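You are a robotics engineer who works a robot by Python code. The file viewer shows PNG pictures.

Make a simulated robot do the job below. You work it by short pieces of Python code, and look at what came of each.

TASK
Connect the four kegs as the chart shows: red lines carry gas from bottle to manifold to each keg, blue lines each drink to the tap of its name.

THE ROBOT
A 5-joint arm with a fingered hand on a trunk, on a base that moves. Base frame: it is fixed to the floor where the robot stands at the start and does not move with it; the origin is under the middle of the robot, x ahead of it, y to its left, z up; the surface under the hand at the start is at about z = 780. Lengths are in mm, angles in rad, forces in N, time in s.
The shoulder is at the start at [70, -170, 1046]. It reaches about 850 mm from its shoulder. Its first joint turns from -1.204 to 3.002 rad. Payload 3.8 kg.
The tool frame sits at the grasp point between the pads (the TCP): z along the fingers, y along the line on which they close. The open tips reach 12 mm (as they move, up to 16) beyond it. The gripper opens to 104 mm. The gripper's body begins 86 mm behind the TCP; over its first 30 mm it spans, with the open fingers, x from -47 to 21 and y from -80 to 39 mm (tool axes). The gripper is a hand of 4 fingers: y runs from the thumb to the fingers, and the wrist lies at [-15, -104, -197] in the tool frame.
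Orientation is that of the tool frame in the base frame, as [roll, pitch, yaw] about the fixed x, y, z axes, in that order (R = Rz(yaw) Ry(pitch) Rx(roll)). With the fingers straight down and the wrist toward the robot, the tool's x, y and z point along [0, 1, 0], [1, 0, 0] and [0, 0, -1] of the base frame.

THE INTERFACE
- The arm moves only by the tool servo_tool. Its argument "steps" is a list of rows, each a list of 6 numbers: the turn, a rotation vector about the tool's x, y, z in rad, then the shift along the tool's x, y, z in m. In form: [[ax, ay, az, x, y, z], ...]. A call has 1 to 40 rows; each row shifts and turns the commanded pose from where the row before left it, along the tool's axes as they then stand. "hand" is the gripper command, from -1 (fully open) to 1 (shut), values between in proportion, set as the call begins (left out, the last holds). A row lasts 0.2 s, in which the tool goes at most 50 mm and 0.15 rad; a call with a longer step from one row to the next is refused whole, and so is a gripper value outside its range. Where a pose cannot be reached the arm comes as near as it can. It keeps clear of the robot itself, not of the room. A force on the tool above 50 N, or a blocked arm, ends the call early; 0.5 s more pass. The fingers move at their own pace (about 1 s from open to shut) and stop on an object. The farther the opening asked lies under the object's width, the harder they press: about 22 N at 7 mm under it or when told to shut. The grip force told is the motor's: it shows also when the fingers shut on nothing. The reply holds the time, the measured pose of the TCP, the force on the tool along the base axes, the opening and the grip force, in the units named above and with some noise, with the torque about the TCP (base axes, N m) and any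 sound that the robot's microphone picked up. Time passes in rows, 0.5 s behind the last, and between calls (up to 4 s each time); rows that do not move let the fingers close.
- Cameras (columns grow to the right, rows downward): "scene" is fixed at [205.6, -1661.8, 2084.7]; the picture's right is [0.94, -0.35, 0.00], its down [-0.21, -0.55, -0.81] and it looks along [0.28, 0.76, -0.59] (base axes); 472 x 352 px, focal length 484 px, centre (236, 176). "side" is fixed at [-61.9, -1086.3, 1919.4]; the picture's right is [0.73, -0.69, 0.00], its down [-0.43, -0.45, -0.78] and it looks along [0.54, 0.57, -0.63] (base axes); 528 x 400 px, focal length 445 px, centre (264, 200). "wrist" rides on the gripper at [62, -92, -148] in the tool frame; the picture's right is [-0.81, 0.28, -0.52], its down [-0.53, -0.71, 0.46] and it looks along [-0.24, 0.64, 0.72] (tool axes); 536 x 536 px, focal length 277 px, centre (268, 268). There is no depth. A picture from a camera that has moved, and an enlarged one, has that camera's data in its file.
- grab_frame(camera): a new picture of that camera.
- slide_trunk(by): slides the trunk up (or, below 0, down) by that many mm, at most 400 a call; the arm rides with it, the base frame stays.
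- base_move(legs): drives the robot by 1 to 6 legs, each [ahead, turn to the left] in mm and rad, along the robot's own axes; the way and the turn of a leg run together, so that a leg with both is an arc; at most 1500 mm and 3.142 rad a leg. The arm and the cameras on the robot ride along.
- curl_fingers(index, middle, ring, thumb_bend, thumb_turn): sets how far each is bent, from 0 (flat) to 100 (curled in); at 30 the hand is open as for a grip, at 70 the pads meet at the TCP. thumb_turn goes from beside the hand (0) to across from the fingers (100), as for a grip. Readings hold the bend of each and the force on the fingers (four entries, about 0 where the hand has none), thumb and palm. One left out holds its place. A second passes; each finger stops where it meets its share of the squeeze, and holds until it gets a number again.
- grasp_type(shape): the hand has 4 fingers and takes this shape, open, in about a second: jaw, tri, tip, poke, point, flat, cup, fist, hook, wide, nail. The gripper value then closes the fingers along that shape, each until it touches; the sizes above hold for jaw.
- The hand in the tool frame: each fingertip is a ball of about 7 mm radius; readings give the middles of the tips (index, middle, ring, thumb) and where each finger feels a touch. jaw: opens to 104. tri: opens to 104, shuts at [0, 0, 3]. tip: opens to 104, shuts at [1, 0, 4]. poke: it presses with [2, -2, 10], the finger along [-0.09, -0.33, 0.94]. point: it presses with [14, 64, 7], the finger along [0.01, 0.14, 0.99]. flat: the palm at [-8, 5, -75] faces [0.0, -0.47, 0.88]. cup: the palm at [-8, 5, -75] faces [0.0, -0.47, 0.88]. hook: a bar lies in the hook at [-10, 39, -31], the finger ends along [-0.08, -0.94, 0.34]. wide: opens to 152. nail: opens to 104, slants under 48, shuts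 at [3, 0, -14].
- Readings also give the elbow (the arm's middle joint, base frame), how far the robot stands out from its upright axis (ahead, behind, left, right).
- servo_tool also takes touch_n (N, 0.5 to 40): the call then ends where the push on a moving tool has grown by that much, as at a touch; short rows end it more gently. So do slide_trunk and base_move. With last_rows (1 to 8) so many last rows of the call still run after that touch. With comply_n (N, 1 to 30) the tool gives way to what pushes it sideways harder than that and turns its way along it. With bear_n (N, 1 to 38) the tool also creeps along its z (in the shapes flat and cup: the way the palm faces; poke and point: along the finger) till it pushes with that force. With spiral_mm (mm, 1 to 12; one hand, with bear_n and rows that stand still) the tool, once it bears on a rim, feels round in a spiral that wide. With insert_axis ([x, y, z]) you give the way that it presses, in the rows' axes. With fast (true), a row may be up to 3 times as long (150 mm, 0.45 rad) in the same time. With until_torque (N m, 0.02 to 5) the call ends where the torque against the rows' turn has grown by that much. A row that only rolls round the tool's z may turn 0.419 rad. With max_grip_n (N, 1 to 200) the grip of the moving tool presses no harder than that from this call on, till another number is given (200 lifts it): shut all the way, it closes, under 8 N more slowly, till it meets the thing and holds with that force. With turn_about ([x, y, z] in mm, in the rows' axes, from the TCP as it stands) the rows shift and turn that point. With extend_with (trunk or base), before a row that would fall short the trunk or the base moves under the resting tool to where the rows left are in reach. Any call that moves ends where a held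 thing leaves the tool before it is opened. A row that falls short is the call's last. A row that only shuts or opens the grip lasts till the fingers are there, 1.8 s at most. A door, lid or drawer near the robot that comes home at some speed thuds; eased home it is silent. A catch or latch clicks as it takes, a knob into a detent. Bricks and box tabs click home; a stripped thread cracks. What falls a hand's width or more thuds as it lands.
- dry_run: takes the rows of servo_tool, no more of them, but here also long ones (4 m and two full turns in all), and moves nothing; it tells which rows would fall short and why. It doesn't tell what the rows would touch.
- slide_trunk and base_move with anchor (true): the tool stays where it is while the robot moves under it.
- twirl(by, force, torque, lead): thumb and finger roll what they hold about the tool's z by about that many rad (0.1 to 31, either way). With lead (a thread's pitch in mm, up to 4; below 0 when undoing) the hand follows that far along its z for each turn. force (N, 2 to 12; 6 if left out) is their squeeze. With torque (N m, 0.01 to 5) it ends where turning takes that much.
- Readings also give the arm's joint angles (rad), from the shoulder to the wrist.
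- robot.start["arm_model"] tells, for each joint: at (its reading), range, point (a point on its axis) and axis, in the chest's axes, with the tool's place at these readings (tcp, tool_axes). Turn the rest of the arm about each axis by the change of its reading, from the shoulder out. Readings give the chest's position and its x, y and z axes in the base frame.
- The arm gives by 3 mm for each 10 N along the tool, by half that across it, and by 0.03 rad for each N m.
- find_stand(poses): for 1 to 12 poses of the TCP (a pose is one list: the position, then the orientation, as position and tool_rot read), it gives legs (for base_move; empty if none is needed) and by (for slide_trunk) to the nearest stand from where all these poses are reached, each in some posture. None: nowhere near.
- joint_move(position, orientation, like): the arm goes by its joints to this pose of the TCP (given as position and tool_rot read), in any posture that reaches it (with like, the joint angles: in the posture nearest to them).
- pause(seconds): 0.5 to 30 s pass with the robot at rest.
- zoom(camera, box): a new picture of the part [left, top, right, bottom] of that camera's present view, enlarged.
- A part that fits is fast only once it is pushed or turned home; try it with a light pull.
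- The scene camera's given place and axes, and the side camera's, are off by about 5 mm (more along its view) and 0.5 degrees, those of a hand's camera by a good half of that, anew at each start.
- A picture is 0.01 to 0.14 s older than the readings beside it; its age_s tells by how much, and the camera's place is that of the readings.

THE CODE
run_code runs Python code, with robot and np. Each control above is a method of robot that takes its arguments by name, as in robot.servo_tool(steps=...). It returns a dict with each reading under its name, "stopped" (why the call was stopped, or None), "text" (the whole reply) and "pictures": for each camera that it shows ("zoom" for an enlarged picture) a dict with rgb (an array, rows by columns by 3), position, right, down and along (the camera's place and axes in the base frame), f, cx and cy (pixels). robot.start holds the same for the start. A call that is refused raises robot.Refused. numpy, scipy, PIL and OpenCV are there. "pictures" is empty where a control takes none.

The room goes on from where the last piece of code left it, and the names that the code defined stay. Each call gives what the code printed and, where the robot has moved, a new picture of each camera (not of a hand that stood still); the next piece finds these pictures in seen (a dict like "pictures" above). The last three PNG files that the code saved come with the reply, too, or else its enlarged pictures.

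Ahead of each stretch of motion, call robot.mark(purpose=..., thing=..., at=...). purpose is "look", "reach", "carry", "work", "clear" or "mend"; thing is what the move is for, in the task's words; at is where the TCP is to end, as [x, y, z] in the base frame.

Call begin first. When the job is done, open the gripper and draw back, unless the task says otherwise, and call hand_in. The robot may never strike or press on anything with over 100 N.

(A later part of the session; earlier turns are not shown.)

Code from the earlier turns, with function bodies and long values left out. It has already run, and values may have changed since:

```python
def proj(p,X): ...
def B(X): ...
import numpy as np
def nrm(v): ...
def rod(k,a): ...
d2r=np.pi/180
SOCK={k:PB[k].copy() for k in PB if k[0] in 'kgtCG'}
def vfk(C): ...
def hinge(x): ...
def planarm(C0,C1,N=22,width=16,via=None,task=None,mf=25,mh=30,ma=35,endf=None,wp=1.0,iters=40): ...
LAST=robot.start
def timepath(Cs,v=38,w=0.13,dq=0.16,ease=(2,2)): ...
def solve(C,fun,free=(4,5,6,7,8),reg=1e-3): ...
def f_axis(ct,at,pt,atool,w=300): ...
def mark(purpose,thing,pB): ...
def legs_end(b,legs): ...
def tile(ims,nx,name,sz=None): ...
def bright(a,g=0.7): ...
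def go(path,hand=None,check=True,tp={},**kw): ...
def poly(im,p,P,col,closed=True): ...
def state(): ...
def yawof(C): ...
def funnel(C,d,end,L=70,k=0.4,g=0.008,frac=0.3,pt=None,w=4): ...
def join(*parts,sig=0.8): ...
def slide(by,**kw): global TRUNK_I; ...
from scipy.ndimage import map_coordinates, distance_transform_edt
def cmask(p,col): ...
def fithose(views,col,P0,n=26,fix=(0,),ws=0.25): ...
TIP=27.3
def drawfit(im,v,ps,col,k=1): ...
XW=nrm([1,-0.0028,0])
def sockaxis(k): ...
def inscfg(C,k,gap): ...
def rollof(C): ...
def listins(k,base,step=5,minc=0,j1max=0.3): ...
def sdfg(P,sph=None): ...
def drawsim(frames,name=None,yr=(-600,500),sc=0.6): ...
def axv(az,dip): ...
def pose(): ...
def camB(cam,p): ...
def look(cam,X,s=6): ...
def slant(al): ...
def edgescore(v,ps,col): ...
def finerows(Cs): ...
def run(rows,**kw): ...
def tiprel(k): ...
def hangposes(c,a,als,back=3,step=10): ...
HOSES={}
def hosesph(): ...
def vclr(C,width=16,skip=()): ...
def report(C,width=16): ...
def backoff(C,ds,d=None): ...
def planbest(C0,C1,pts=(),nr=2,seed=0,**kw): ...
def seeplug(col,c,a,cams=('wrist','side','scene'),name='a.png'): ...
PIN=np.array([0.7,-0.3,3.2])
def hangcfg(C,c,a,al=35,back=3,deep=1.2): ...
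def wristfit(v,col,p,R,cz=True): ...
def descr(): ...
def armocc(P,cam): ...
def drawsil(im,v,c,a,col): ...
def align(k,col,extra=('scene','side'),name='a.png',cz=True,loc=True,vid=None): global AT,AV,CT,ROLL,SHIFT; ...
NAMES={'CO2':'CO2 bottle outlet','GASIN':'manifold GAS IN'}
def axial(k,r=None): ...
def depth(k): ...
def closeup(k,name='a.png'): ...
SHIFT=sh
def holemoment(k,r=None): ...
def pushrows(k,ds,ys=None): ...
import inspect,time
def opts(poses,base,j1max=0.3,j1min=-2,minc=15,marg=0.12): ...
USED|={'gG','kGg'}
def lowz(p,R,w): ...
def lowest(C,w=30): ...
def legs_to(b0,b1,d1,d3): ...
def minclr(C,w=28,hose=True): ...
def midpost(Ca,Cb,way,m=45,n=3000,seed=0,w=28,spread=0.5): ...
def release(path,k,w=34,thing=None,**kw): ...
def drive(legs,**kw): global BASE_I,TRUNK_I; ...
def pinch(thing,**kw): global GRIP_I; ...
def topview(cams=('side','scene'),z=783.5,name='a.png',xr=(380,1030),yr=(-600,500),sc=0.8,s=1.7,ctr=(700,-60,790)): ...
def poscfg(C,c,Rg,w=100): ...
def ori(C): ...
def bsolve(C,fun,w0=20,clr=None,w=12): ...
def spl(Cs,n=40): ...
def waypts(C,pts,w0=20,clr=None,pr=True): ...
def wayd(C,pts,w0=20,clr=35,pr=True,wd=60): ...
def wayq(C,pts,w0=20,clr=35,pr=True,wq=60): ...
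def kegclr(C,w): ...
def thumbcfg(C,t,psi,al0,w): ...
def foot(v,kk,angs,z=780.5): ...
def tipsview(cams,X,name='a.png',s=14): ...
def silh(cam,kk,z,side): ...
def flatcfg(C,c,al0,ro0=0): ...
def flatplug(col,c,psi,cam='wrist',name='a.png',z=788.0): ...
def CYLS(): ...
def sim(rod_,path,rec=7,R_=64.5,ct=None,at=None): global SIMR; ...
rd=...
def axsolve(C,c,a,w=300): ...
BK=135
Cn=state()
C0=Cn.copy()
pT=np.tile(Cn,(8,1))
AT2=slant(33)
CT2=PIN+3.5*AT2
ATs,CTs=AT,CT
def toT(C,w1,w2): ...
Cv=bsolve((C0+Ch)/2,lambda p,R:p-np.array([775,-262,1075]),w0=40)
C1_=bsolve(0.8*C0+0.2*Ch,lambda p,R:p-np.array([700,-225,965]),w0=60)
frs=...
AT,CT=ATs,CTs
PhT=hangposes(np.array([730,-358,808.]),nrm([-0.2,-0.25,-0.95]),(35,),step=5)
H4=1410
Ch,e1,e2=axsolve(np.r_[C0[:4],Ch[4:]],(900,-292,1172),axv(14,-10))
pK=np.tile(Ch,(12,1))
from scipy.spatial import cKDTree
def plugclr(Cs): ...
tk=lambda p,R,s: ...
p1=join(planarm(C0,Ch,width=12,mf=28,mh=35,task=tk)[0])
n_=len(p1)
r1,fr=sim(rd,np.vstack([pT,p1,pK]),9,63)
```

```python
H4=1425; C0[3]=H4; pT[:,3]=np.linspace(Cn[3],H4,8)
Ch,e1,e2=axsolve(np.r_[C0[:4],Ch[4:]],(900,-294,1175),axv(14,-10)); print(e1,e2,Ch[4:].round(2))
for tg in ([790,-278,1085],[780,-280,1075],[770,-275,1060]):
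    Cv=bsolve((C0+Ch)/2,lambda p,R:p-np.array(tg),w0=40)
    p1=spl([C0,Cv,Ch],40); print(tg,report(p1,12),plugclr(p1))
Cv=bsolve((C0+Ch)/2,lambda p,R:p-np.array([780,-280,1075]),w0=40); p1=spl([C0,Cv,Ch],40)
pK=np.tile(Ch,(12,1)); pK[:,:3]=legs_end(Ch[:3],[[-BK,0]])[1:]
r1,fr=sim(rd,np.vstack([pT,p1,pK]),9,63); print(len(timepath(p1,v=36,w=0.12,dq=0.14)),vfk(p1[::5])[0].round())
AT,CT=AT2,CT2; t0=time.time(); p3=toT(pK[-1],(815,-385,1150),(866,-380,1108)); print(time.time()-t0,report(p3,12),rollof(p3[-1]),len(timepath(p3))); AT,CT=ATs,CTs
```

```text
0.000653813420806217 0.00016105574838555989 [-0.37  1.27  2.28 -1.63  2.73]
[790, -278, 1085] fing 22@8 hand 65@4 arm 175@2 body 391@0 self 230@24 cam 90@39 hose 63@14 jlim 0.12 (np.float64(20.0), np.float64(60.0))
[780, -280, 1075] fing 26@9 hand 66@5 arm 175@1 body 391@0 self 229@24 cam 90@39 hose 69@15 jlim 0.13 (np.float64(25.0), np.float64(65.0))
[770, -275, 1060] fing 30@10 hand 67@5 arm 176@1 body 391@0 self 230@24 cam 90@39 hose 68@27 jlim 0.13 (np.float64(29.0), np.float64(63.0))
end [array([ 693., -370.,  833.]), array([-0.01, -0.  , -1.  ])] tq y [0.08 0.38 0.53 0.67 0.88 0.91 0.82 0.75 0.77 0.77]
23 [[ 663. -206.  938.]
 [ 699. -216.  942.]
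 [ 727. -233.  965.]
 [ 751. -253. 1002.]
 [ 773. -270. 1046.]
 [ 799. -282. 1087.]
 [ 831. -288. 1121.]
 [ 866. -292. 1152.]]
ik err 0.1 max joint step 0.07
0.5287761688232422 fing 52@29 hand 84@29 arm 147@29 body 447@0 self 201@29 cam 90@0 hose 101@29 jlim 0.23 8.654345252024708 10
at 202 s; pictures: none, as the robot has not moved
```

```python
def held(r): return r is not None and not r['stopped'] and r['grip_width']>4 and not any('reach' in k for k in r)
def redat(X,cam,rad=45,col='r'):
    v=look(cam,X,6); m=cmask(v,col); u,w=proj(v,X); rr=rad*v['f']/np.linalg.norm(X-v['position']); yy,xx=np.mgrid[:m.shape[0],:m.shape[1]]
    return (m&((xx-u)**2+(yy-w)**2<rr**2)).sum()/(rr/rad)**2,bright(v['rgb'])
mark('carry','red line to the '+NAMES['gT'],SOCK['gT']-55*XW)
r=slide(H4-state()[3]); ims=[]
if held(r):
    Cn=state(); pp_=p1+np.linspace(1,0,len(p1))[:,None]*(Cn-p1[0]); pp_[:,:4]=Cn[:4]
    r=go(pp_,tp=dict(v=36,w=0.12,dq=0.13))
if held(r): r=drive([[-BK,0]])
if held(r):
    n1,im=redat(np.array([700,-368,835.]),'scene'); ims.append(im); print('red area',n1)
    if n1>150:
        AT,CT=AT2,CT2; p3=toT(state(),(815,-385,1150),(866,-380,1108)); r=go(p3,tp=dict(v=24,w=0.1,ease=(2,3)))
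        ims.append(bright(look('scene',[780,-360,900],4)['rgb']))
if ims: tile(ims,2,'b.png')
```

```text
t 204.3 stop None | p [ 664.3 -205.6  938.2] F [ 0.4 -0.5 -0.1] T [0.01, 0.0, 0.04] w 9.2 gf 9.7 | base [302.7 -28. ] 24.15 h 1423.6 q [-0.946  0.993  1.827  0.18   1.646] | model err [ 0.1 -2.8 -0.2] [-0.002  0.001  0.   ]
    {'touch': [[0.6, 6.9, 3.9], None, None, [2.8, -9.1, 4.3]]}
t 210.6 stop None | p [ 895.1 -296.  1172.5] F [-0.1  0.3 -1. ] T [0.0, -0.01, -0.01] w 8.4 gf 10.3 | base [301.6 -31. ] 24.15 h 1419.1 q [-0.363  1.26   2.278 -1.639  2.712] | model err [0.7 0.5 0.9] [-0.001  0.    -0.001]
    {'touch': [[0.7, 7.0, 3.4], None, None, [1.3, -9.2, 2.4]], "joints allow a turn about the tool's z of": [0.0, 0.0]}
   rows 23 miss [ 0.9 -0.5 -1.8] [-0.21  0.01 -0.17] dq [-4.315  0.011 -0.006 -0.001 -0.005 -0.013]
t 212.5 stop None | p [ 768.  -350.9 1171.4] F [-0.8 -0.  -0.7] T [-0.04, -0.04, -0.04] w 8.4 gf 10.0 | base [174.9 -87.1] 24.14 h 1419.5 q [-0.361  1.255  2.279 -1.641  2.707] | model err [0.9 1.4 0.2] [ 0.004 -0.001  0.003]
    {'touch': [[1.0, 6.9, 4.0], None, None, [1.4, -8.9, 3.1]]}
red area 497.6189246202378
ik err 0.1 max joint step 0.07
t 217.2 stop None | p [ 904.2 -357.5 1085.8] F [0.1 0.7 1.2] T [-0.01, 0.04, -0.02] w 8.1 gf 10.3 | base [176.  -85.6] 24.15 h 1419.9 q [ 0.405  0.686  1.466 -1.583  2.049] | model err [ 1.9 -2.  -1.2] [ 0.     0.002 -0.002]
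    {'touch': [[2.5, 7.7, 3.8], None, None, [1.0, -8.3, 3.0]], "joints allow a turn about the tool's z of": [0.0, 0.0]}
   rows 11 miss [ 1.9 -1.5 -1.4] [ 0.08 -0.1  -0.21] dq [ 0.246 -0.004  0.     0.003  0.002  0.006]
at 217 s; pictures: scene, wrist, side, b.png
```

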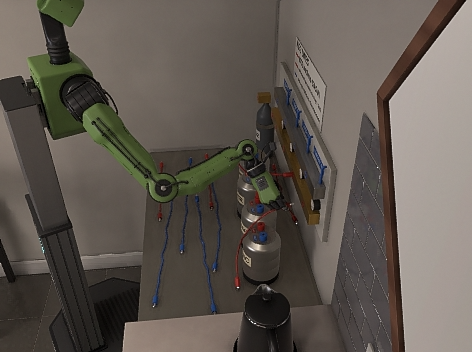

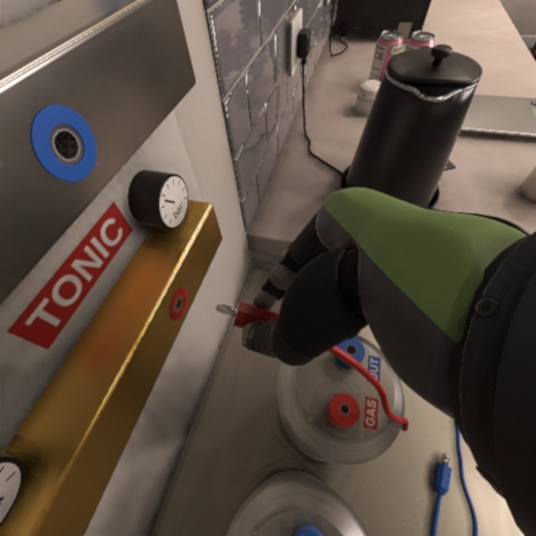

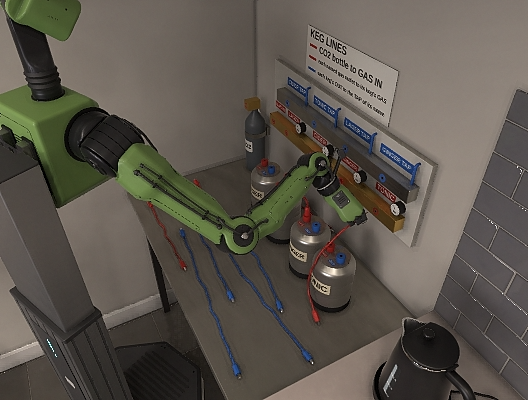

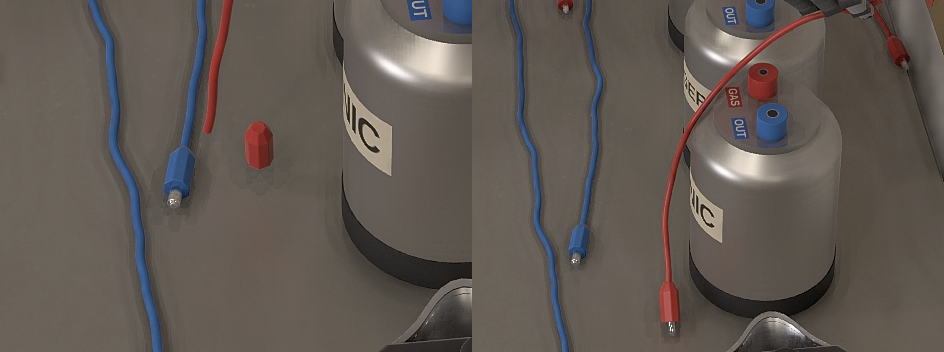

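```python
AT=slant(30); CT=PIN+3.5*AT
t0=time.time(); ps=align('gT','r',vid='v_gT'); print(time.time()-t0)
```

```text
holes ['gT', 'tG', 'kTg'] tool shift [-1.7 -0.5  0.9] rot [-0.0021  0.0021  0.0009] res 0.2
hole: wrist [-0.1  0.1 -0.1] 1.02 | wrist only tip [-30.1  -0.1   9.9] score 0.95 | depth by 34 points: +2.2 profile 5 9 11 10 9 8 10 13 22 15 8 7 8
in hand [2.4 0.4 6.1] slant 16.2 yaw -4.6 mid -1.1 | tip - hole [-29.4  -0.9   7.9] axis [0.954 0.03  0.299]
8.683953523635864
at 217 s; pictures: a.png
```

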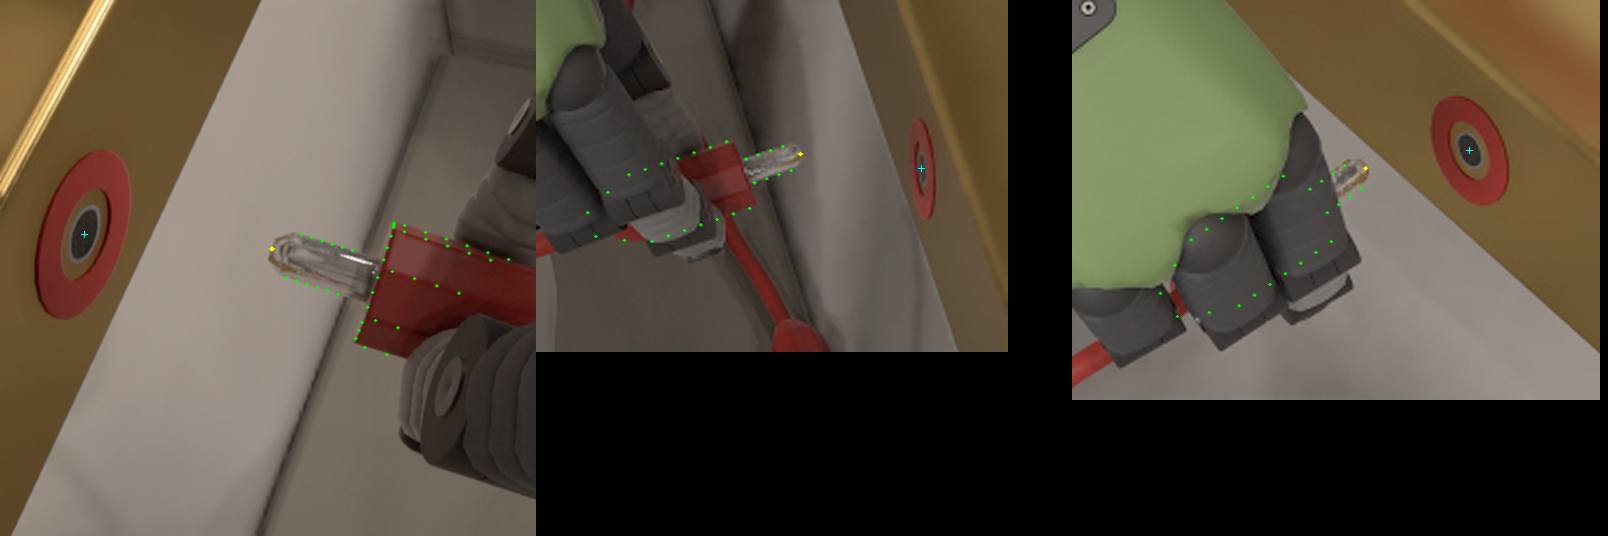

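```python
def piv(dal):
    """plug centre and axis in the tool after its slant has grown by dal degrees"""
    M=rod([0,1,0],-dal*d2r); return PIN+M@(CT-PIN),M@AT
def leverpath(k,dal,seq):
    """seq: (gap, share of the pivot done, offset of the tip); the hand keeps the attitude for slant+dal"""
    Cn=state(); pf,Rf=[x[0] for x in vfk(Cn)[:2]]; p,R=pose(); off=(p+SHIFT+R@(CT+TIP*AT))-(pf+Rf@(CT+TIP*AT)); a=sockaxis(k); S=SOCK[k]-off; atE=piv(dal)[1]; out=[Cn]; n=len(seq); a0=Rf@atE
    for i,(g,f,o_) in enumerate(seq):
        ct,at=piv(dal*f); b=min(1,(i+1)/min(n,4))
        C,e=solve(out[-1],f_axis(S-a*g+o_,nrm(a0*(1-b)+a*b),ct+TIP*at,atE)); out.append(C)
    return np.array(out)
print(np.degrees(np.arctan2(piv(18)[1][2],piv(18)[1][0])))
e0=tiprel('gT')[0]*[0,1,1]; Z=np.array([0,0,1.])
seq=[(24,0,e0*0.8),(18,0,e0*0.45-0.5*Z),(12,0,e0*0.15-1.0*Z),(7,0,-1.2*Z),(3.5,0,-0.9*Z),(1,0,-0.4*Z),(-1,0,0*Z),(-2.5,0,0.3*Z),(-4,0,0.6*Z)]
pa=leverpath('gT',18,seq); print(report(pa,12))
mark('work','press the plug into the '+NAMES['gT'],vfk(pa[-1])[0][0]+[10,0,9])
r=run(finerows(pa),touch_n=4); print(tiprel('gT')); closeup('gT')
```

```text
34.234831360796214
fing 18@9 hand 50@9 arm 108@9 body 448@0 self 199@4 cam 90@4 hose 101@0 jlim 0.42
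t 219.8 stop None | p [ 935.  -352.6 1079.2] F [-1.8 -0.1 -0.9] T [0.0, 0.02, 0.03] w 8.1 gf 10.0 | base [175.5 -85.6] 24.14 h 1419.9 q [ 0.553  0.637  1.248 -1.522  2.07 ] | model err [ 0.8 -1.1 -0.7] [-0.001  0.    -0.001]
    {'touch': [[-0.4, 7.4, 3.9], None, None, [0.6, -8.0, 2.7]], "joints allow a turn about the tool's z of": [0.0, 0.0]}
(array([2.3, 0.6, 0.8]), array([ 0.953, -0.075,  0.294]))
at 220 s; pictures: scene, wrist, side, a.png
```

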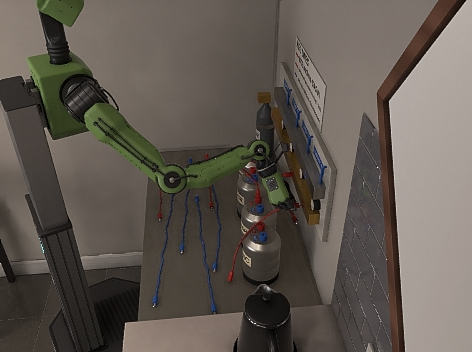

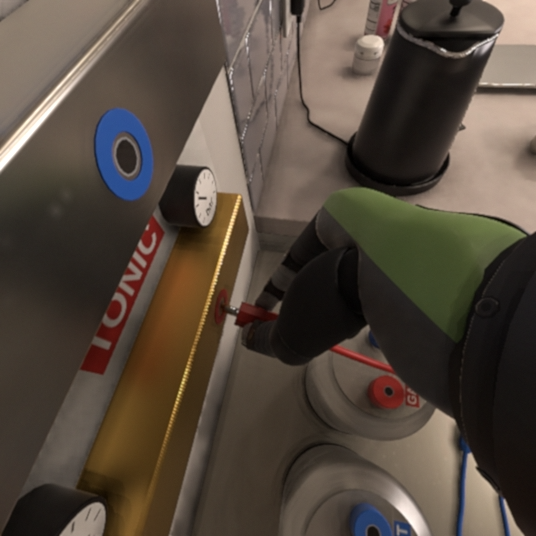

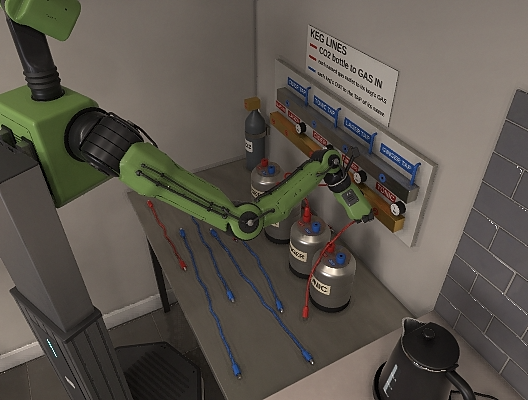

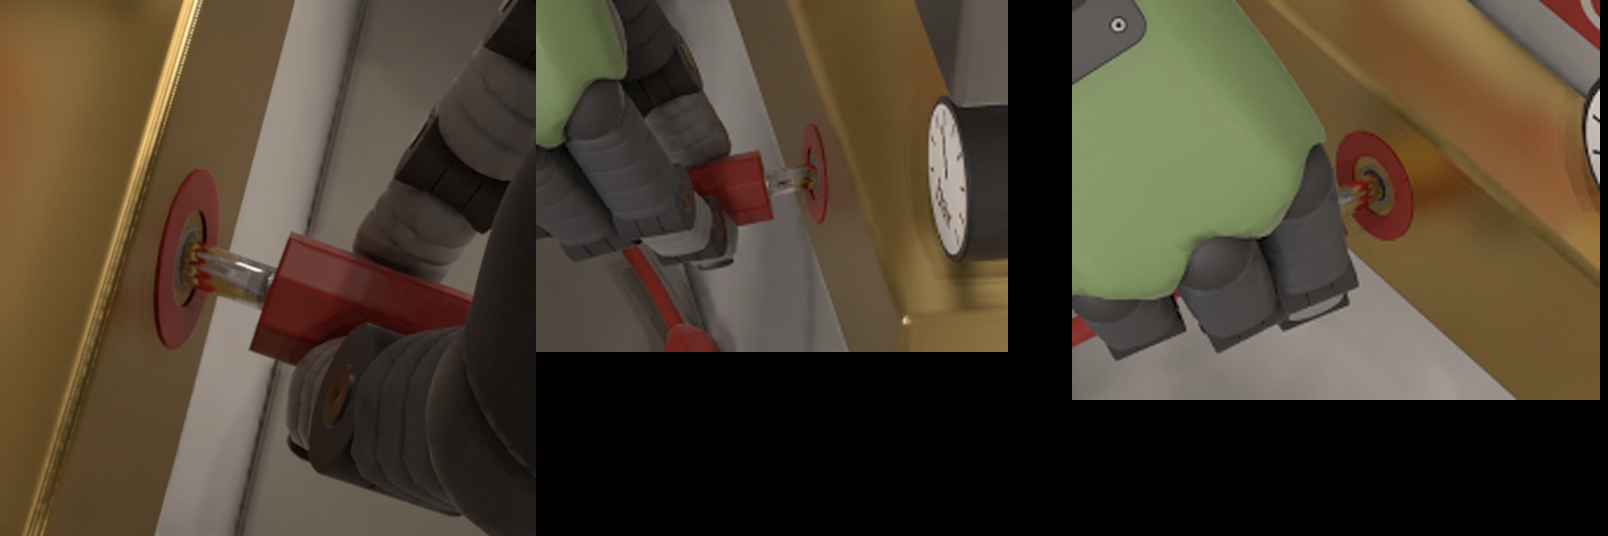

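```python
def refit(k,col,name='a.png'):
    """in-hand pose again, with the tip near or in the socket; SHIFT is kept"""
    global CT,AT
    p,R=pose(); p=p+SHIFT; v=look('wrist',p+R@(CT+AT*9),6); v['position']=v['position']+SHIFT
    fx=[look(cm,p+R@(CT+AT*15),14) for cm in ('scene','side') if not armocc(np.array([p+R@(CT+AT*s_) for s_ in (20,10,0)]),camB(cm,robot.start['pictures'][cm])['position']).all()]
    (ps,x,sd,cost),c0,a0=wristfit(v,col,p,R,True)
    CT=R.T@(ps[0]-p); AT=R.T@ps[1]; print(descr(),'score %.2f'%edgescore(v,ps,col),'tip - hole',(ps[0]+TIP*ps[1]-SOCK[k]).round(1),'axis',ps[1].round(3)); ims=[]
    for v_ in [v]+fx:
        im=bright(v_['rgb']); drawfit(im,v_,ps,col) if v_ is v else drawsil(im,v_,ps[0],ps[1],col); ims.append(im)
    tile(ims,len(ims),name)
CTo,ATo=CT.copy(),AT.copy(); refit('gT','r')
```

```text
in hand [1.9 0.6 5.9] slant 17.1 yaw -2.4 score 0.98 tip - hole [ 1.9 -0.4  0. ] axis [ 0.956 -0.108  0.271]
at 220 s; pictures: a.png
```

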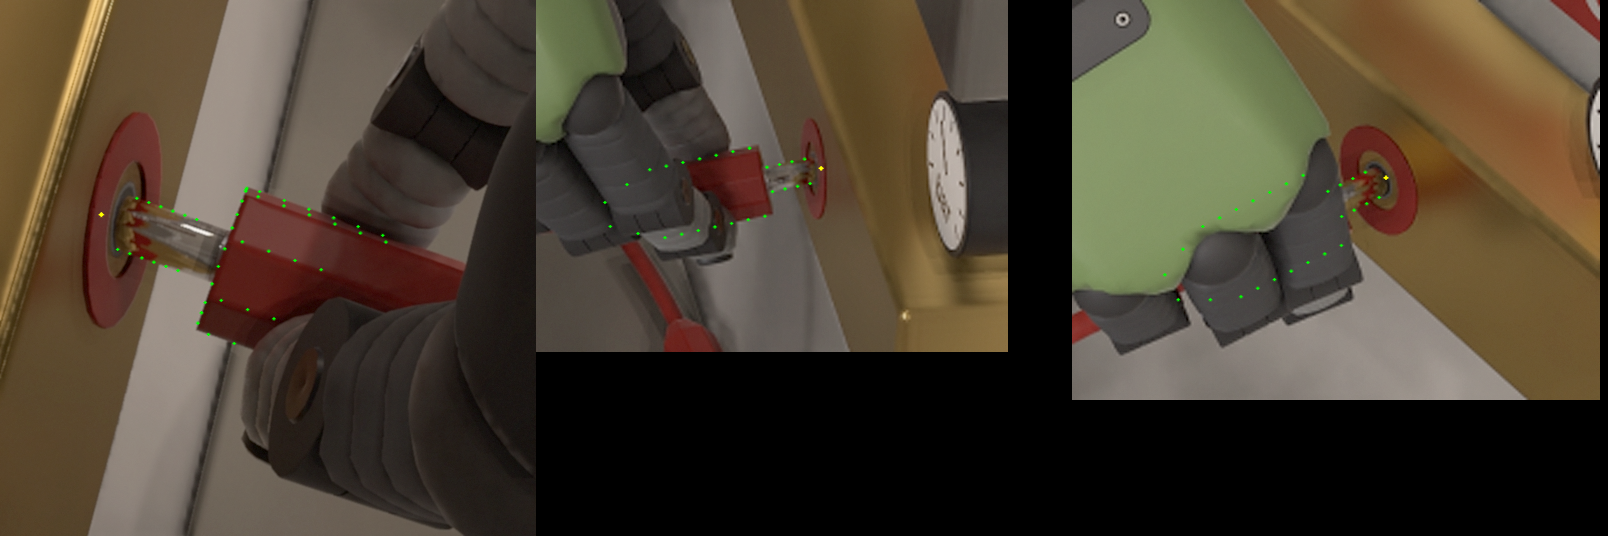

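```python
seq=[(-2.4,0.15,0.3*Z),(-2.9,0.3,0.6*Z),(-3.4,0.45,0.9*Z),(-4,0.6,1.0*Z),(-4.6,0.75,1.0*Z),(-5.3,0.9,1.0*Z),(-6,1,1.0*Z),(-6.5,1,1.0*Z)]
pa=leverpath('gT',17,seq); print((vfk(pa)[0]-vfk(pa[0])[0]).round(1)[-1])
r=run(finerows(pa),touch_n=6); CT,AT=piv(13); refit('gT','r'); print(holemoment('gT'))
```

```text
[ 4.  -2.7  8.9]
t 222.0 stop None | p [ 937.7 -354.4 1087.1] F [-2.5  1.1 -0.9] T [0.04, 0.04, 0.1] w 7.5 gf 21.9 | base [175.5 -85.4] 24.16 h 1419.9 q [ 0.55   0.649  1.265 -1.51   2.037] | model err [ 0.3 -0.7 -1.2] [-0.001 -0.001  0.001]
    {'touch': [[0.6, 8.3, 3.5], None, None, [0.1, -7.3, 3.3]], "joints allow a turn about the tool's z of": [0.0, -0.175]}
in hand [-1.3  0.8  4.9] slant 35.0 yaw -0.5 score 0.94 tip - hole [ 2.6 -0.2 -0.7] axis [ 0.999 -0.032 -0.024]
push 2.5 side(y) -0.8 side(m) 1.1 | moment about m -63 about y -25
at 222 s; pictures: scene, wrist, side, a.png
```

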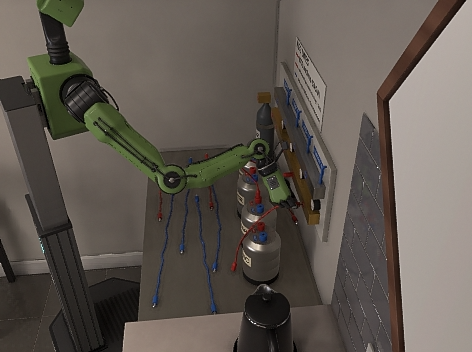

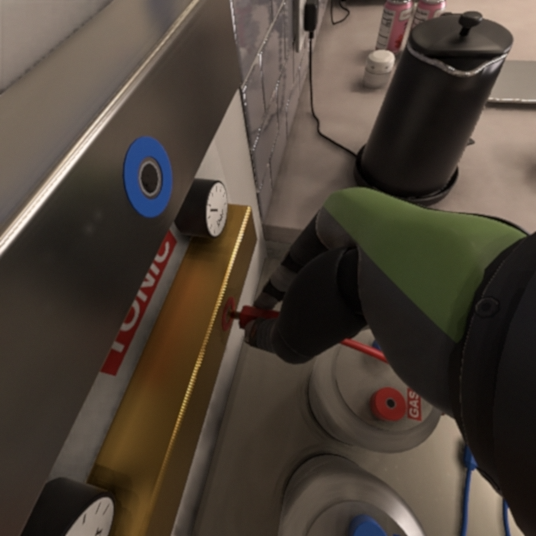

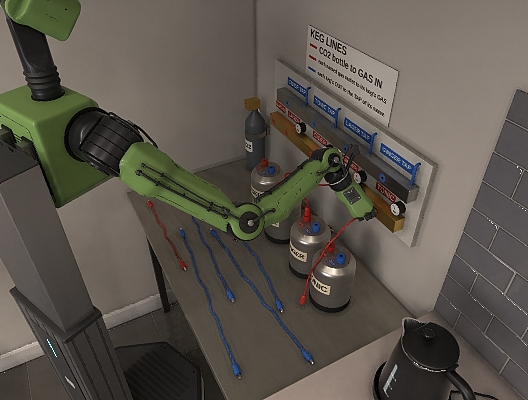

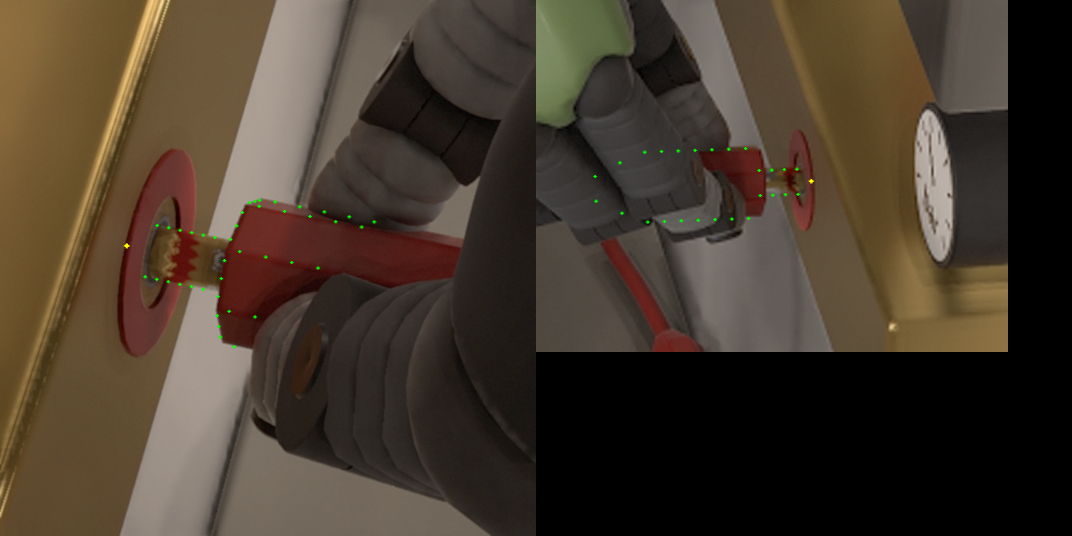

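```python
k='gT'; mark('work','press the plug home in the '+NAMES[k],pose()[0]+11*XW)
r=run(pushrows(k,[1.5,3,4.5,6],[-0.2,-0.4,-0.6,-0.8]),touch_n=7); print(r.get('heard'),holemoment(k),depth(k)); refit(k,'r')
```

```text
t 223.4 stop None | p [ 944.3 -353.6 1087.8] F [-6.   0.7 -1.2] T [0.02, 0.01, 0.02] w 6.7 gf 21.9 | base [175.8 -86. ] 24.14 h 1419.3 q [ 0.574  0.644  1.229 -1.496  2.025] | model err [1.5 0.9 0.3] [ 0.001 -0.003 -0.001]
    {'touch': [[2.0, 8.8, 4.5], None, None, [0.2, -7.1, 2.2]], "joints allow a turn about the tool's z of": [0.0, -0.175]}
None push 6.0 side(y) -0.1 side(m) 1.3 | moment about m -16 about y 41 8.299687465288903
in hand [-2.   0.9  4.7] slant 38.3 yaw 0.3 score 0.86 tip - hole [ 7.5  0.1 -2.6] axis [ 0.996 -0.032 -0.087]
at 224 s; pictures: scene, wrist, side, a.png
```

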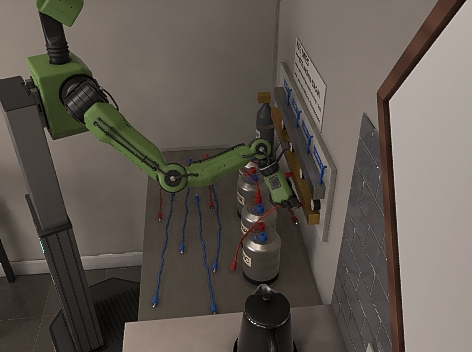

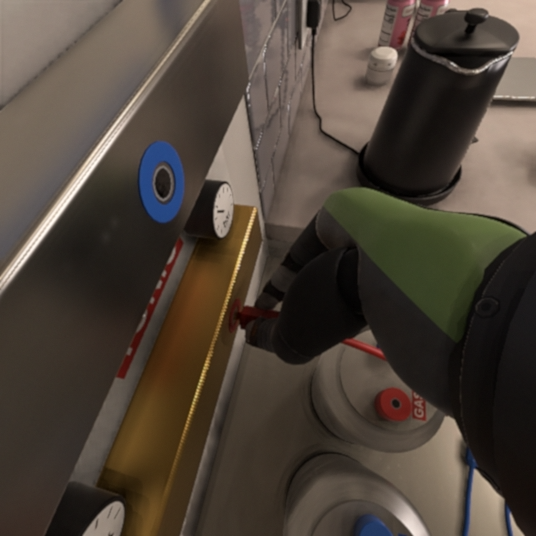

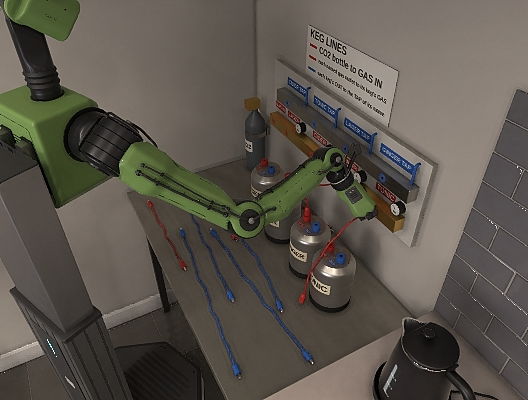

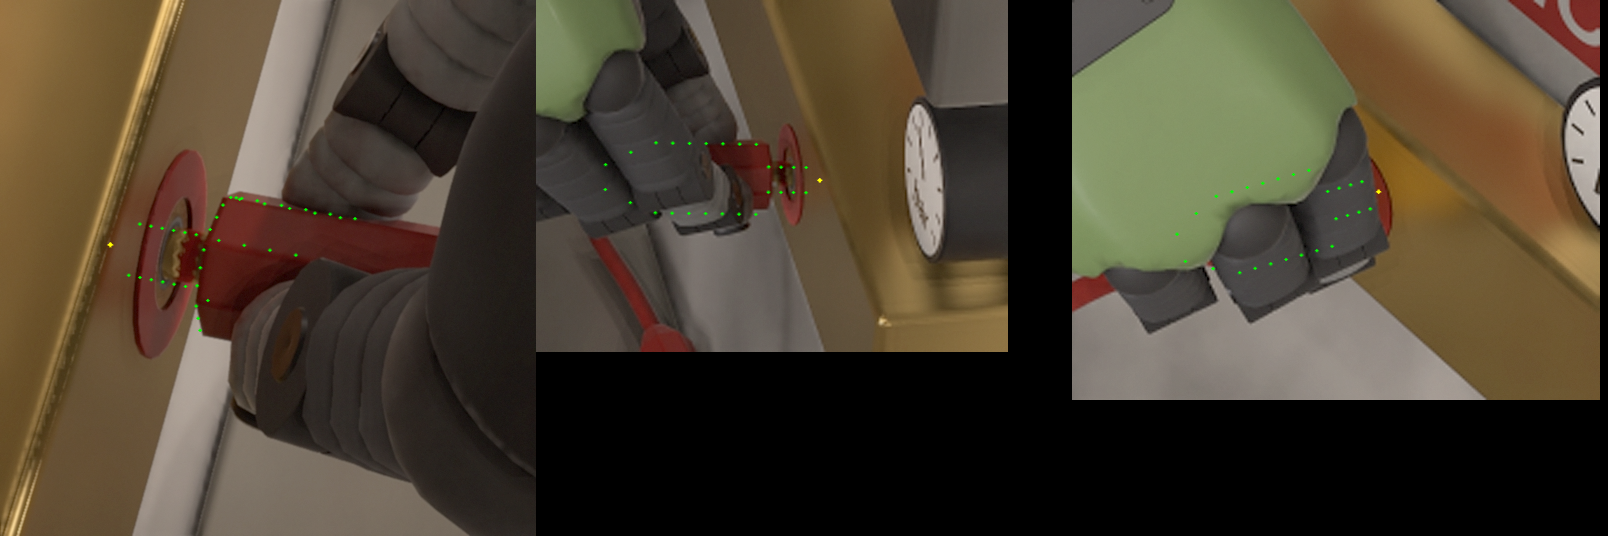

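```python
def pushrows(k,ds,ys=None,ms=None):
    Cn=state(); pf,Rf=[x[0] for x in vfk(Cn)[:2]]; a=sockaxis(k); tt=CT+TIP*AT; out=[Cn]
    ys=np.zeros(len(ds)) if ys is None else ys; ms=np.zeros(len(ds)) if ms is None else ms
    y=nrm(Rf[:,1]-(Rf[:,1]@a)*a); m=np.cross(a,y)   # m: away from the palm
    for d,s,u in zip(ds,ys,ms): out.append(solve(out[-1],f_axis(pf+Rf@tt+a*d+y*s+m*u,Rf@AT,tt,AT))[0])
    return finerows(np.array(out))
R=pose()[1]; print(np.cross(XW,R[:,1]).round(2))
ds=np.arange(1.5,12.1,1.5); r=run(pushrows(k,ds,-0.25*ds,np.minimum(ds*0.5,1.5)),touch_n=13); print(r.get('heard'),holemoment(k),depth(k)); closeup(k)
```

```text
[ 0.    0.24 -0.97]
t 225.5 stop None | p [ 951.8 -353.9 1088.2] F [-14.6  -3.3   0.1] T [0.01, 0.01, -0.03] w 6.0 gf 21.8 | base [173.5 -86.8] 24.13 h 1419.3 q [ 0.616  0.632  1.162 -1.468  2.021] | model err [ 1.9 -0.2  2.7] [-0.    -0.003 -0.001]
    {'touch': [[1.1, 10.3, 3.4], None, None, [-1.1, -6.1, 1.6]], "joints allow a turn about the tool's z of": [0.0, -0.175], 'heard': 'snap'}
snap push 14.6 side(y) 4.0 side(m) -1.0 | moment about m -57 about y 23 16.297136115351638
at 226 s; pictures: scene, wrist, side, a.png
```

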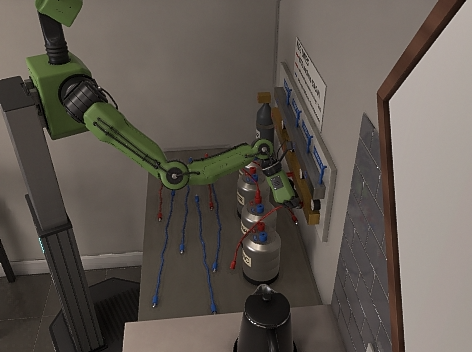

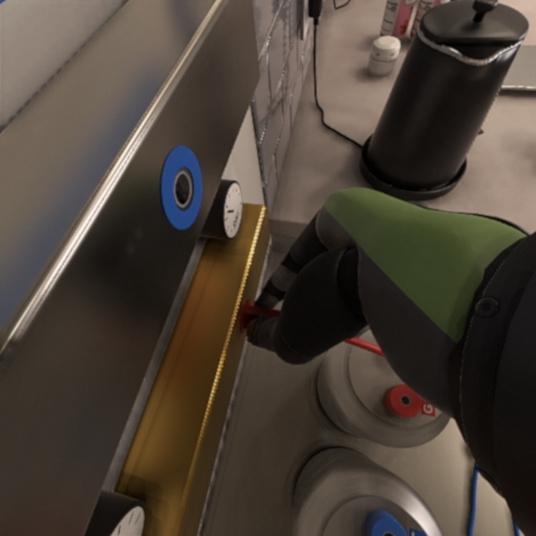

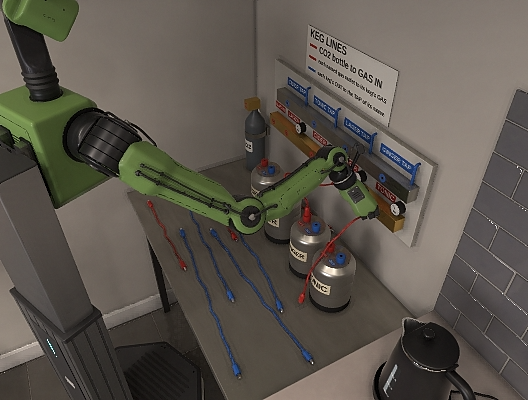

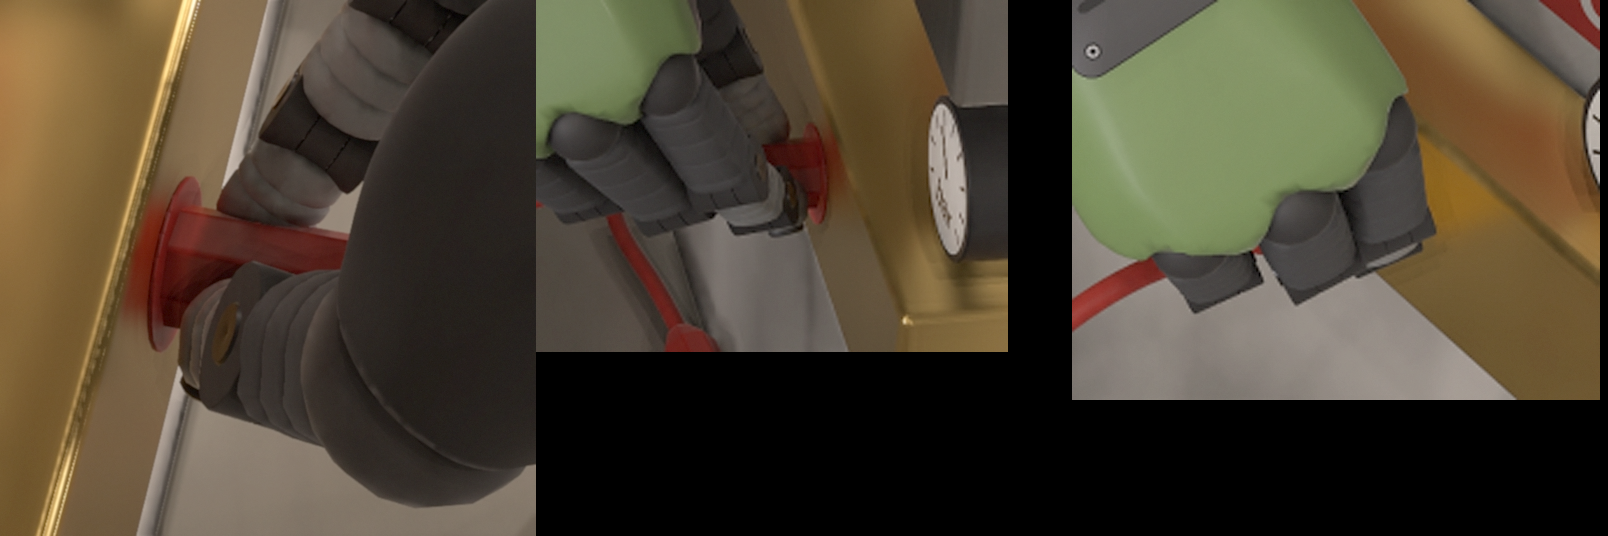

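```python
def tug(k):
    f=max(-axial(k),0); R=pose()[1]; fy=float(B(LAST.get('mean force',LAST['ft_force']))@R[:,1])
    mark('work','light pull on the plug in the '+NAMES[k],pose()[0]-4*sockaxis(k))
    ds=-np.arange(2,f/1.6+6.5,2.); ys=np.clip(fy*0.6,-3,3)*np.minimum(1,-ds/max(f/1.6,2))
    r=run(pushrows(k,ds,ys)); print('pull %.1f depth %.1f'%(axial(k),depth(k)),r['stopped'] and r['stopped'][:20]); return r
r=tug('gT'); USED.add('gT')
v1=look('side',[735,-380,830],5); v2=look('scene',[735,-380,830],5); tile([bright(v1['rgb']),bright(v2['rgb'])],2,'b.png')
def blob(v,col,X,rad=45):
    m=cmask(v,col); u,w=proj(v,X); rr=rad*v['f']/np.linalg.norm(X-v['position']); yy,xx=np.mgrid[:m.shape[0],:m.shape[1]]
    d=distance_transform_edt(m)*((xx-u)**2+(yy-w)**2<rr**2); sel=d>0.8*d.max(); return xx[sel].mean()+0.5,yy[sel].mean()+0.5
def tri2(vs,uvs):
    A=np.zeros((3,3)); b=np.zeros(3)
    for v,(u,w) in zip(vs,uvs):
        d=nrm(v['along']+(u-v['cx'])/v['f']*v['right']+(w-v['cy'])/v['f']*v['down']); M=np.eye(3)-np.outer(d,d); A+=M; b+=M@v['position']
    return np.linalg.solve(A,b)
X=np.array([730,-370,815.]); c=tri2([v1,v2],[blob(v,'r',X,60) for v in (v1,v2)]); print(c)
ch,ah=seeplug('r',c,nrm([-0.25,-0.1,-1]),cams=('side','scene'))
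```

```text
t 228.2 stop None | p [ 947.1 -354.  1086.8] F [ 6.8 -0.5 -2.2] T [-0.06, -0.02, 0.09] w 6.7 gf 21.0 | base [178.8 -86.8] 24.17 h 1418.8 q [ 0.567  0.644  1.237 -1.487  2.035] | model err [ 0.4 -0.1 -0.4] [-0.001  0.003  0.001]
    {'touch': [[1.0, 9.4, 3.9], None, None, [2.4, -6.7, 2.6]], "joints allow a turn about the tool's z of": [0.0, -0.175]}
pull 6.8 depth 8.9 None
[ 731.59538115 -346.81327996  818.54231138]
plug at [ 731.7 -346.6  818. ] axis [-0.223  0.    -0.975] heading 180.0 dip 77.1 mask fit [ 731.1 -347.1  817. ]
at 228 s; pictures: scene, wrist, side, b.png, a.png
```

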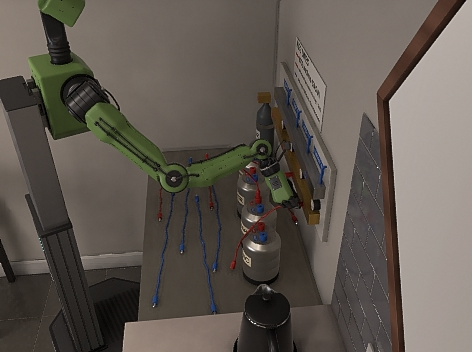

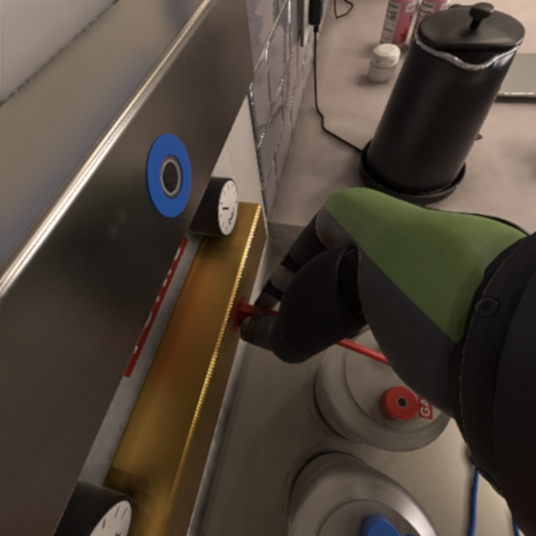

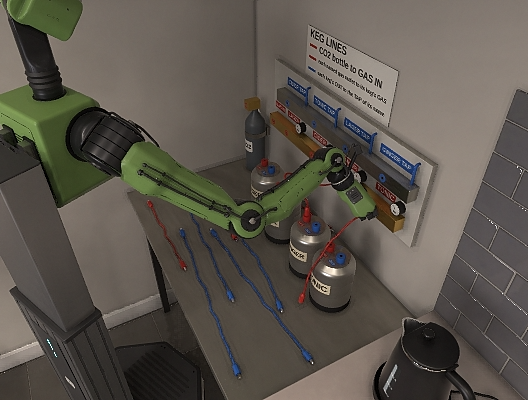

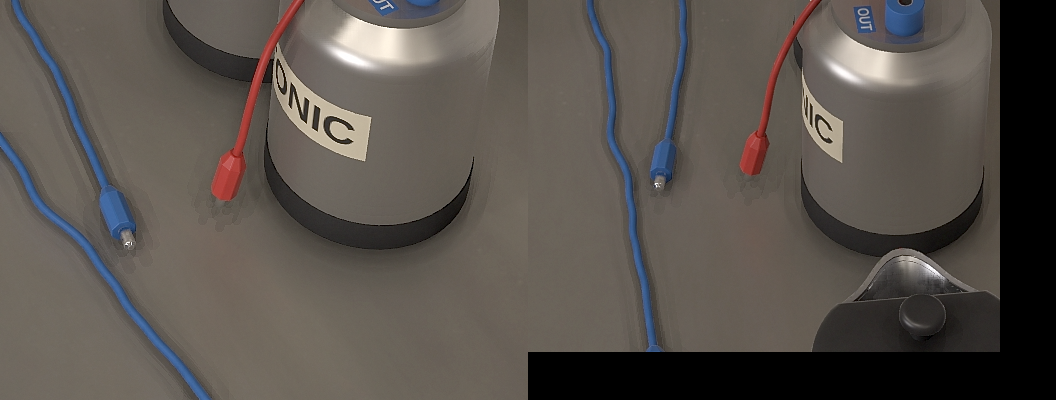

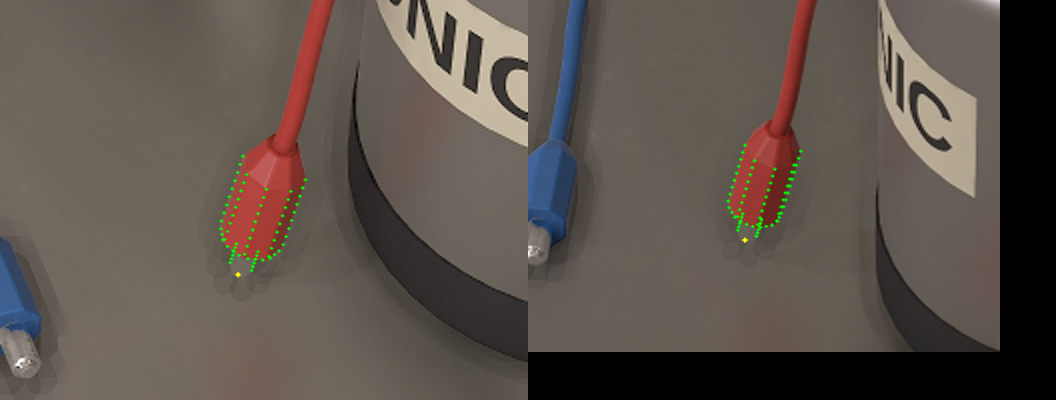

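```python
Cn=state(); base=Cn[:3]
print('hang',[(x[0][1],round(x[1][3])) for x in opts(hangposes(ch,ah,(35,),step=5),base)])
AT=slant(35); CT=PIN+3*AT; listins('kTg',base,step=8,minc=10)
vs=[look('side',[830,-350,950],3.5),look('scene',[830,-350,950],3.5)]
H4_=fithose(vs,'r',np.array([ch-22*ah,[752,-347,900],[785,-349,975],[830,-352,1030],[880,-355,1070],SOCK['gT']-35*XW]),n=18,fix=(0,17))
ims=[]
for v in vs:
    im=bright(v['rgb']); poly(im,v,H4_,(0,255,0),False); ims.append(im)
tile(ims,2,'a.png'); print(H4_[::2].round(),np.linalg.norm(np.diff(H4_,axis=0),axis=1).sum())
```

```text
hang [(-50, 1171), (-50, 1253), (-45, 1175), (-45, 1288), (-40, 1200), (-40, 1402), (-35, 1228), (-30, 1245), (-25, 1255), (-20, 1260), (-15, 1261), (-10, 1260), (-5, 1257), (0, 1251), (5, 1244), (10, 1234), (15, 1223), (20, 1209), (25, 1194), (30, 1176), (35, 1157), (40, 1135)]
   -66 1207 [ 0.27  0.83  2.08 -1.6  -0.24] turn -2.3 0.0 hand 67 arm 155
   -58 1282 [ 0.03  0.87  2.03 -1.3  -0.14] turn -4.8 0.0 hand 67 arm 166
   -50 1279 [-0.85  2.09  2.05 -1.04  1.27] turn 5.9 11.6 hand 68 arm 174
   -50 1329 [-0.11  0.9   1.96 -1.03 -0.1 ] turn -6.7 0.0 hand 68 arm 177
   -42 1260 [-0.61  1.81  2.08 -0.9   0.86] turn -1.0 23.1 hand 70 arm 172
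   -42 1373 [-0.2   0.9   1.86 -0.77 -0.13] turn -7.1 0.0 hand 71 arm 176
   -34 1295 [-0.46  1.45  2.   -0.68  0.41] turn -9.7 1.9 hand 75 arm 170
   -26 1336 [-0.45  1.3   1.88 -0.44  0.19] turn -7.6 0.0 hand 80 arm 168
   -18 1351 [-0.47  1.3   1.8  -0.24  0.13] turn -12.2 0.0 hand 80 arm 167
   -10 1352 [-0.52  1.36  1.68  0.07  0.1 ] turn 20.6 0.0 hand 78 arm 163
   -2 1345 [-0.54  1.41  1.61  0.23  0.09] turn 16.3 0.0 hand 77 arm 161
   6 1331 [-0.56  1.47  1.54  0.42  0.08] turn 12.5 0.0 hand 76 arm 159
   14 791 [-0.05  2.3   0.92  1.34  0.98] turn -6.4 0.0 hand 75 arm 35
   14 1309 [-0.56  1.54  1.46  0.62  0.08] turn 9.7 0.0 hand 74 arm 152
   22 843 [-0.06  2.2   0.98  1.38  0.83] turn -6.0 0.0 hand 73 arm 55
   22 1279 [-0.56  1.62  1.38  0.82  0.08] turn 7.3 0.0 hand 73 arm 129
   30 903 [-0.11  2.1   1.01  1.44  0.67] turn -5.1 0.0 hand 72 arm 97
   30 1236 [-0.54  1.7   1.28  1.02  0.1 ] turn 5.1 0.0 hand 72 arm 110
   38 985 [-0.22  2.    1.04  1.48  0.46] turn -3.3 0.0 hand 71 arm 95
   38 1167 [-0.48  1.81  1.18  1.26  0.15] turn 2.3 0.0 hand 71 arm 96
[[ 737. -347.  839.]
 [ 743. -347.  877.]
 [ 753. -346.  914.]
 [ 767. -348.  950.]
 [ 788. -349.  982.]
 [ 813. -346. 1011.]
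 [ 840. -347. 1039.]
 [ 868. -348. 1065.]
 [ 905. -350. 1079.]] 332.29262948968915
at 228 s; pictures: a.png
```

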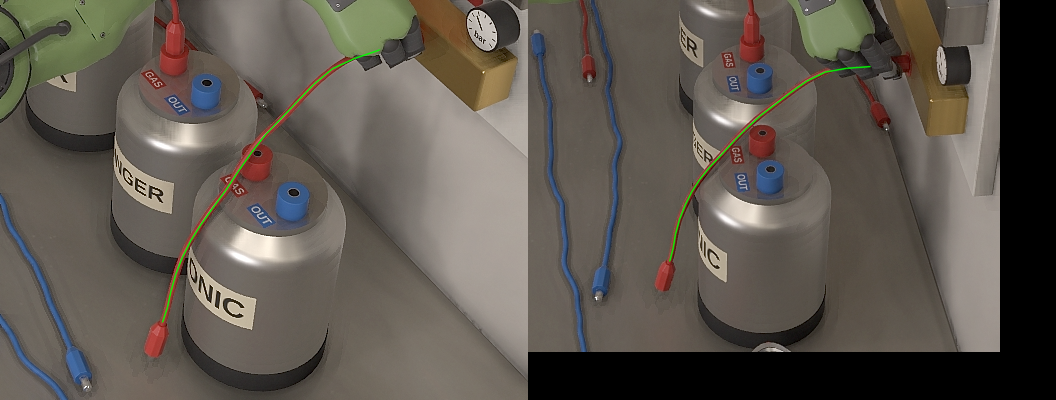

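```python
HOSES['R4']=np.vstack([ch+27*ah,ch,H4_,SOCK['gT']]); H5=1240
Cg,e=hangcfg(np.r_[Cn[:3],H5,-0.7,1.3,1.2,0.9,0.1],ch,ah,35,3,0); print(e,Cg[4:].round(2),yawof(Cg),report(Cg,34))
Ci,e=inscfg(np.r_[Cn[:3],H5,-0.54,1.7,1.28,1.02,0.1],'kTg',-14); print(e,Ci[4:].round(2),yawof(Ci))
Cp=backoff(Cg,[45])[0]; Cph=Cp.copy(); Cph[3]=Cn[3]; print(vfk(Cp)[0].round(),report(np.linspace(Cp,Cph,8),34))
bo=backoff(Cn,[10,25,45])
pa=planbest(bo[-1],Cph,pts=[(780,-400,1180),(750,-380,1120)],nr=0,width=34,task=funnel(bo[-1],-pose()[1][:,2],0,L=15))
path1=join(Cn,bo,pa[1:]); print(report(path1,34)); n_=len(path1); print(vfk(path1[::n_//9])[0].round()); print(vclr(path1,34)['hose'].min(1)[::4].round(),len(timepath(path1)))
```

```text
0.0009464961777113888 [-0.77  1.4   1.58  0.45  0.08] 6.767540732903263 fing 21@0 hand 58@0 arm 111@0 body 330@0 self 270@0 cam 90@0 hose 2@0 jlim 0.38
1.3706962720257091e-05 [-0.54  1.7   1.29  1.01  0.1 ] 29.57137224709139
[[ 701. -352.  857.]] fing 46@0 hand 71@0 arm 81@0 body 330@0 self 273@2 cam 90@5 hose 28@0 jlim 0.35
costs [24201, 23364, 23345]
fing 11@0 hand 52@0 arm 107@0 body 447@0 self 200@0 cam 90@3 hose 10@0 jlim 0.35
[[ 944. -354. 1088.]
 [ 909. -369. 1138.]
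 [ 895. -369. 1149.]
 [ 885. -361. 1143.]
 [ 875. -351. 1125.]
 [ 861. -340. 1105.]
 [ 842. -332. 1083.]
 [ 814. -329. 1062.]
 [ 777. -333. 1046.]
 [ 726. -345. 1037.]]
[10. 27. 40. 46. 51. 54. 55. 55. 52. 49. 45. 41. 36. 33. 30. 27. 26. 24. 24. 23. 24. 25. 28. 32. 37. 44. 53. 65. 79.] 31
at 228 s; pictures: none, as the robot has not moved
```

```python
def ok(r): return r is not None and not r['stopped'] and not any('reach' in k for k in r)
r=release(path1,'gT',dq=0.14)
if ok(r):
    mark('reach','free plug of the Tonic gas line',vfk(Cp)[0][0]); r=slide(H5-state()[3])
ch,ah=seeplug('r',ch,ah)
```

```text
t 236.8 stop None | p [ 702.  -350.9 1035.7] F [ 0.1 -0.2  1. ] T [-0.02, -0.02, 0.02] w 35.4 gf 0.0 | base [176.8 -85.8] 24.15 h 1419.2 q [-0.803  1.463  1.386  0.953  0.143] | model err [1.2 0.3 0.4] [ 0.001 -0.001 -0.001]
    {"joints allow a turn about the tool's z of": [0.0, -0.349]}
   rows 32 dq [ 0.003 -0.002 -0.001  0.001 -0.    -0.001]
t 239.5 stop None | p [ 700.5 -353.4  857.2] F [0.6 0.1 0.2] T [-0.03, 0.0, 0.0] w 35.4 gf 0.0 | base [176.3 -86.1] 24.15 h 1240.4 q [-0.801  1.464  1.384  0.953  0.145] | model err [-1.  -1.3  0. ] [-0.    -0.001 -0.002]
plug at [ 733.3 -346.4  815.1] axis [-0.19   0.03  -0.981] heading 171.1 dip 78.9 mask fit [ 732.9 -347.   815.5]
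at 239 s; pictures: scene, wrist, side, a.png
```

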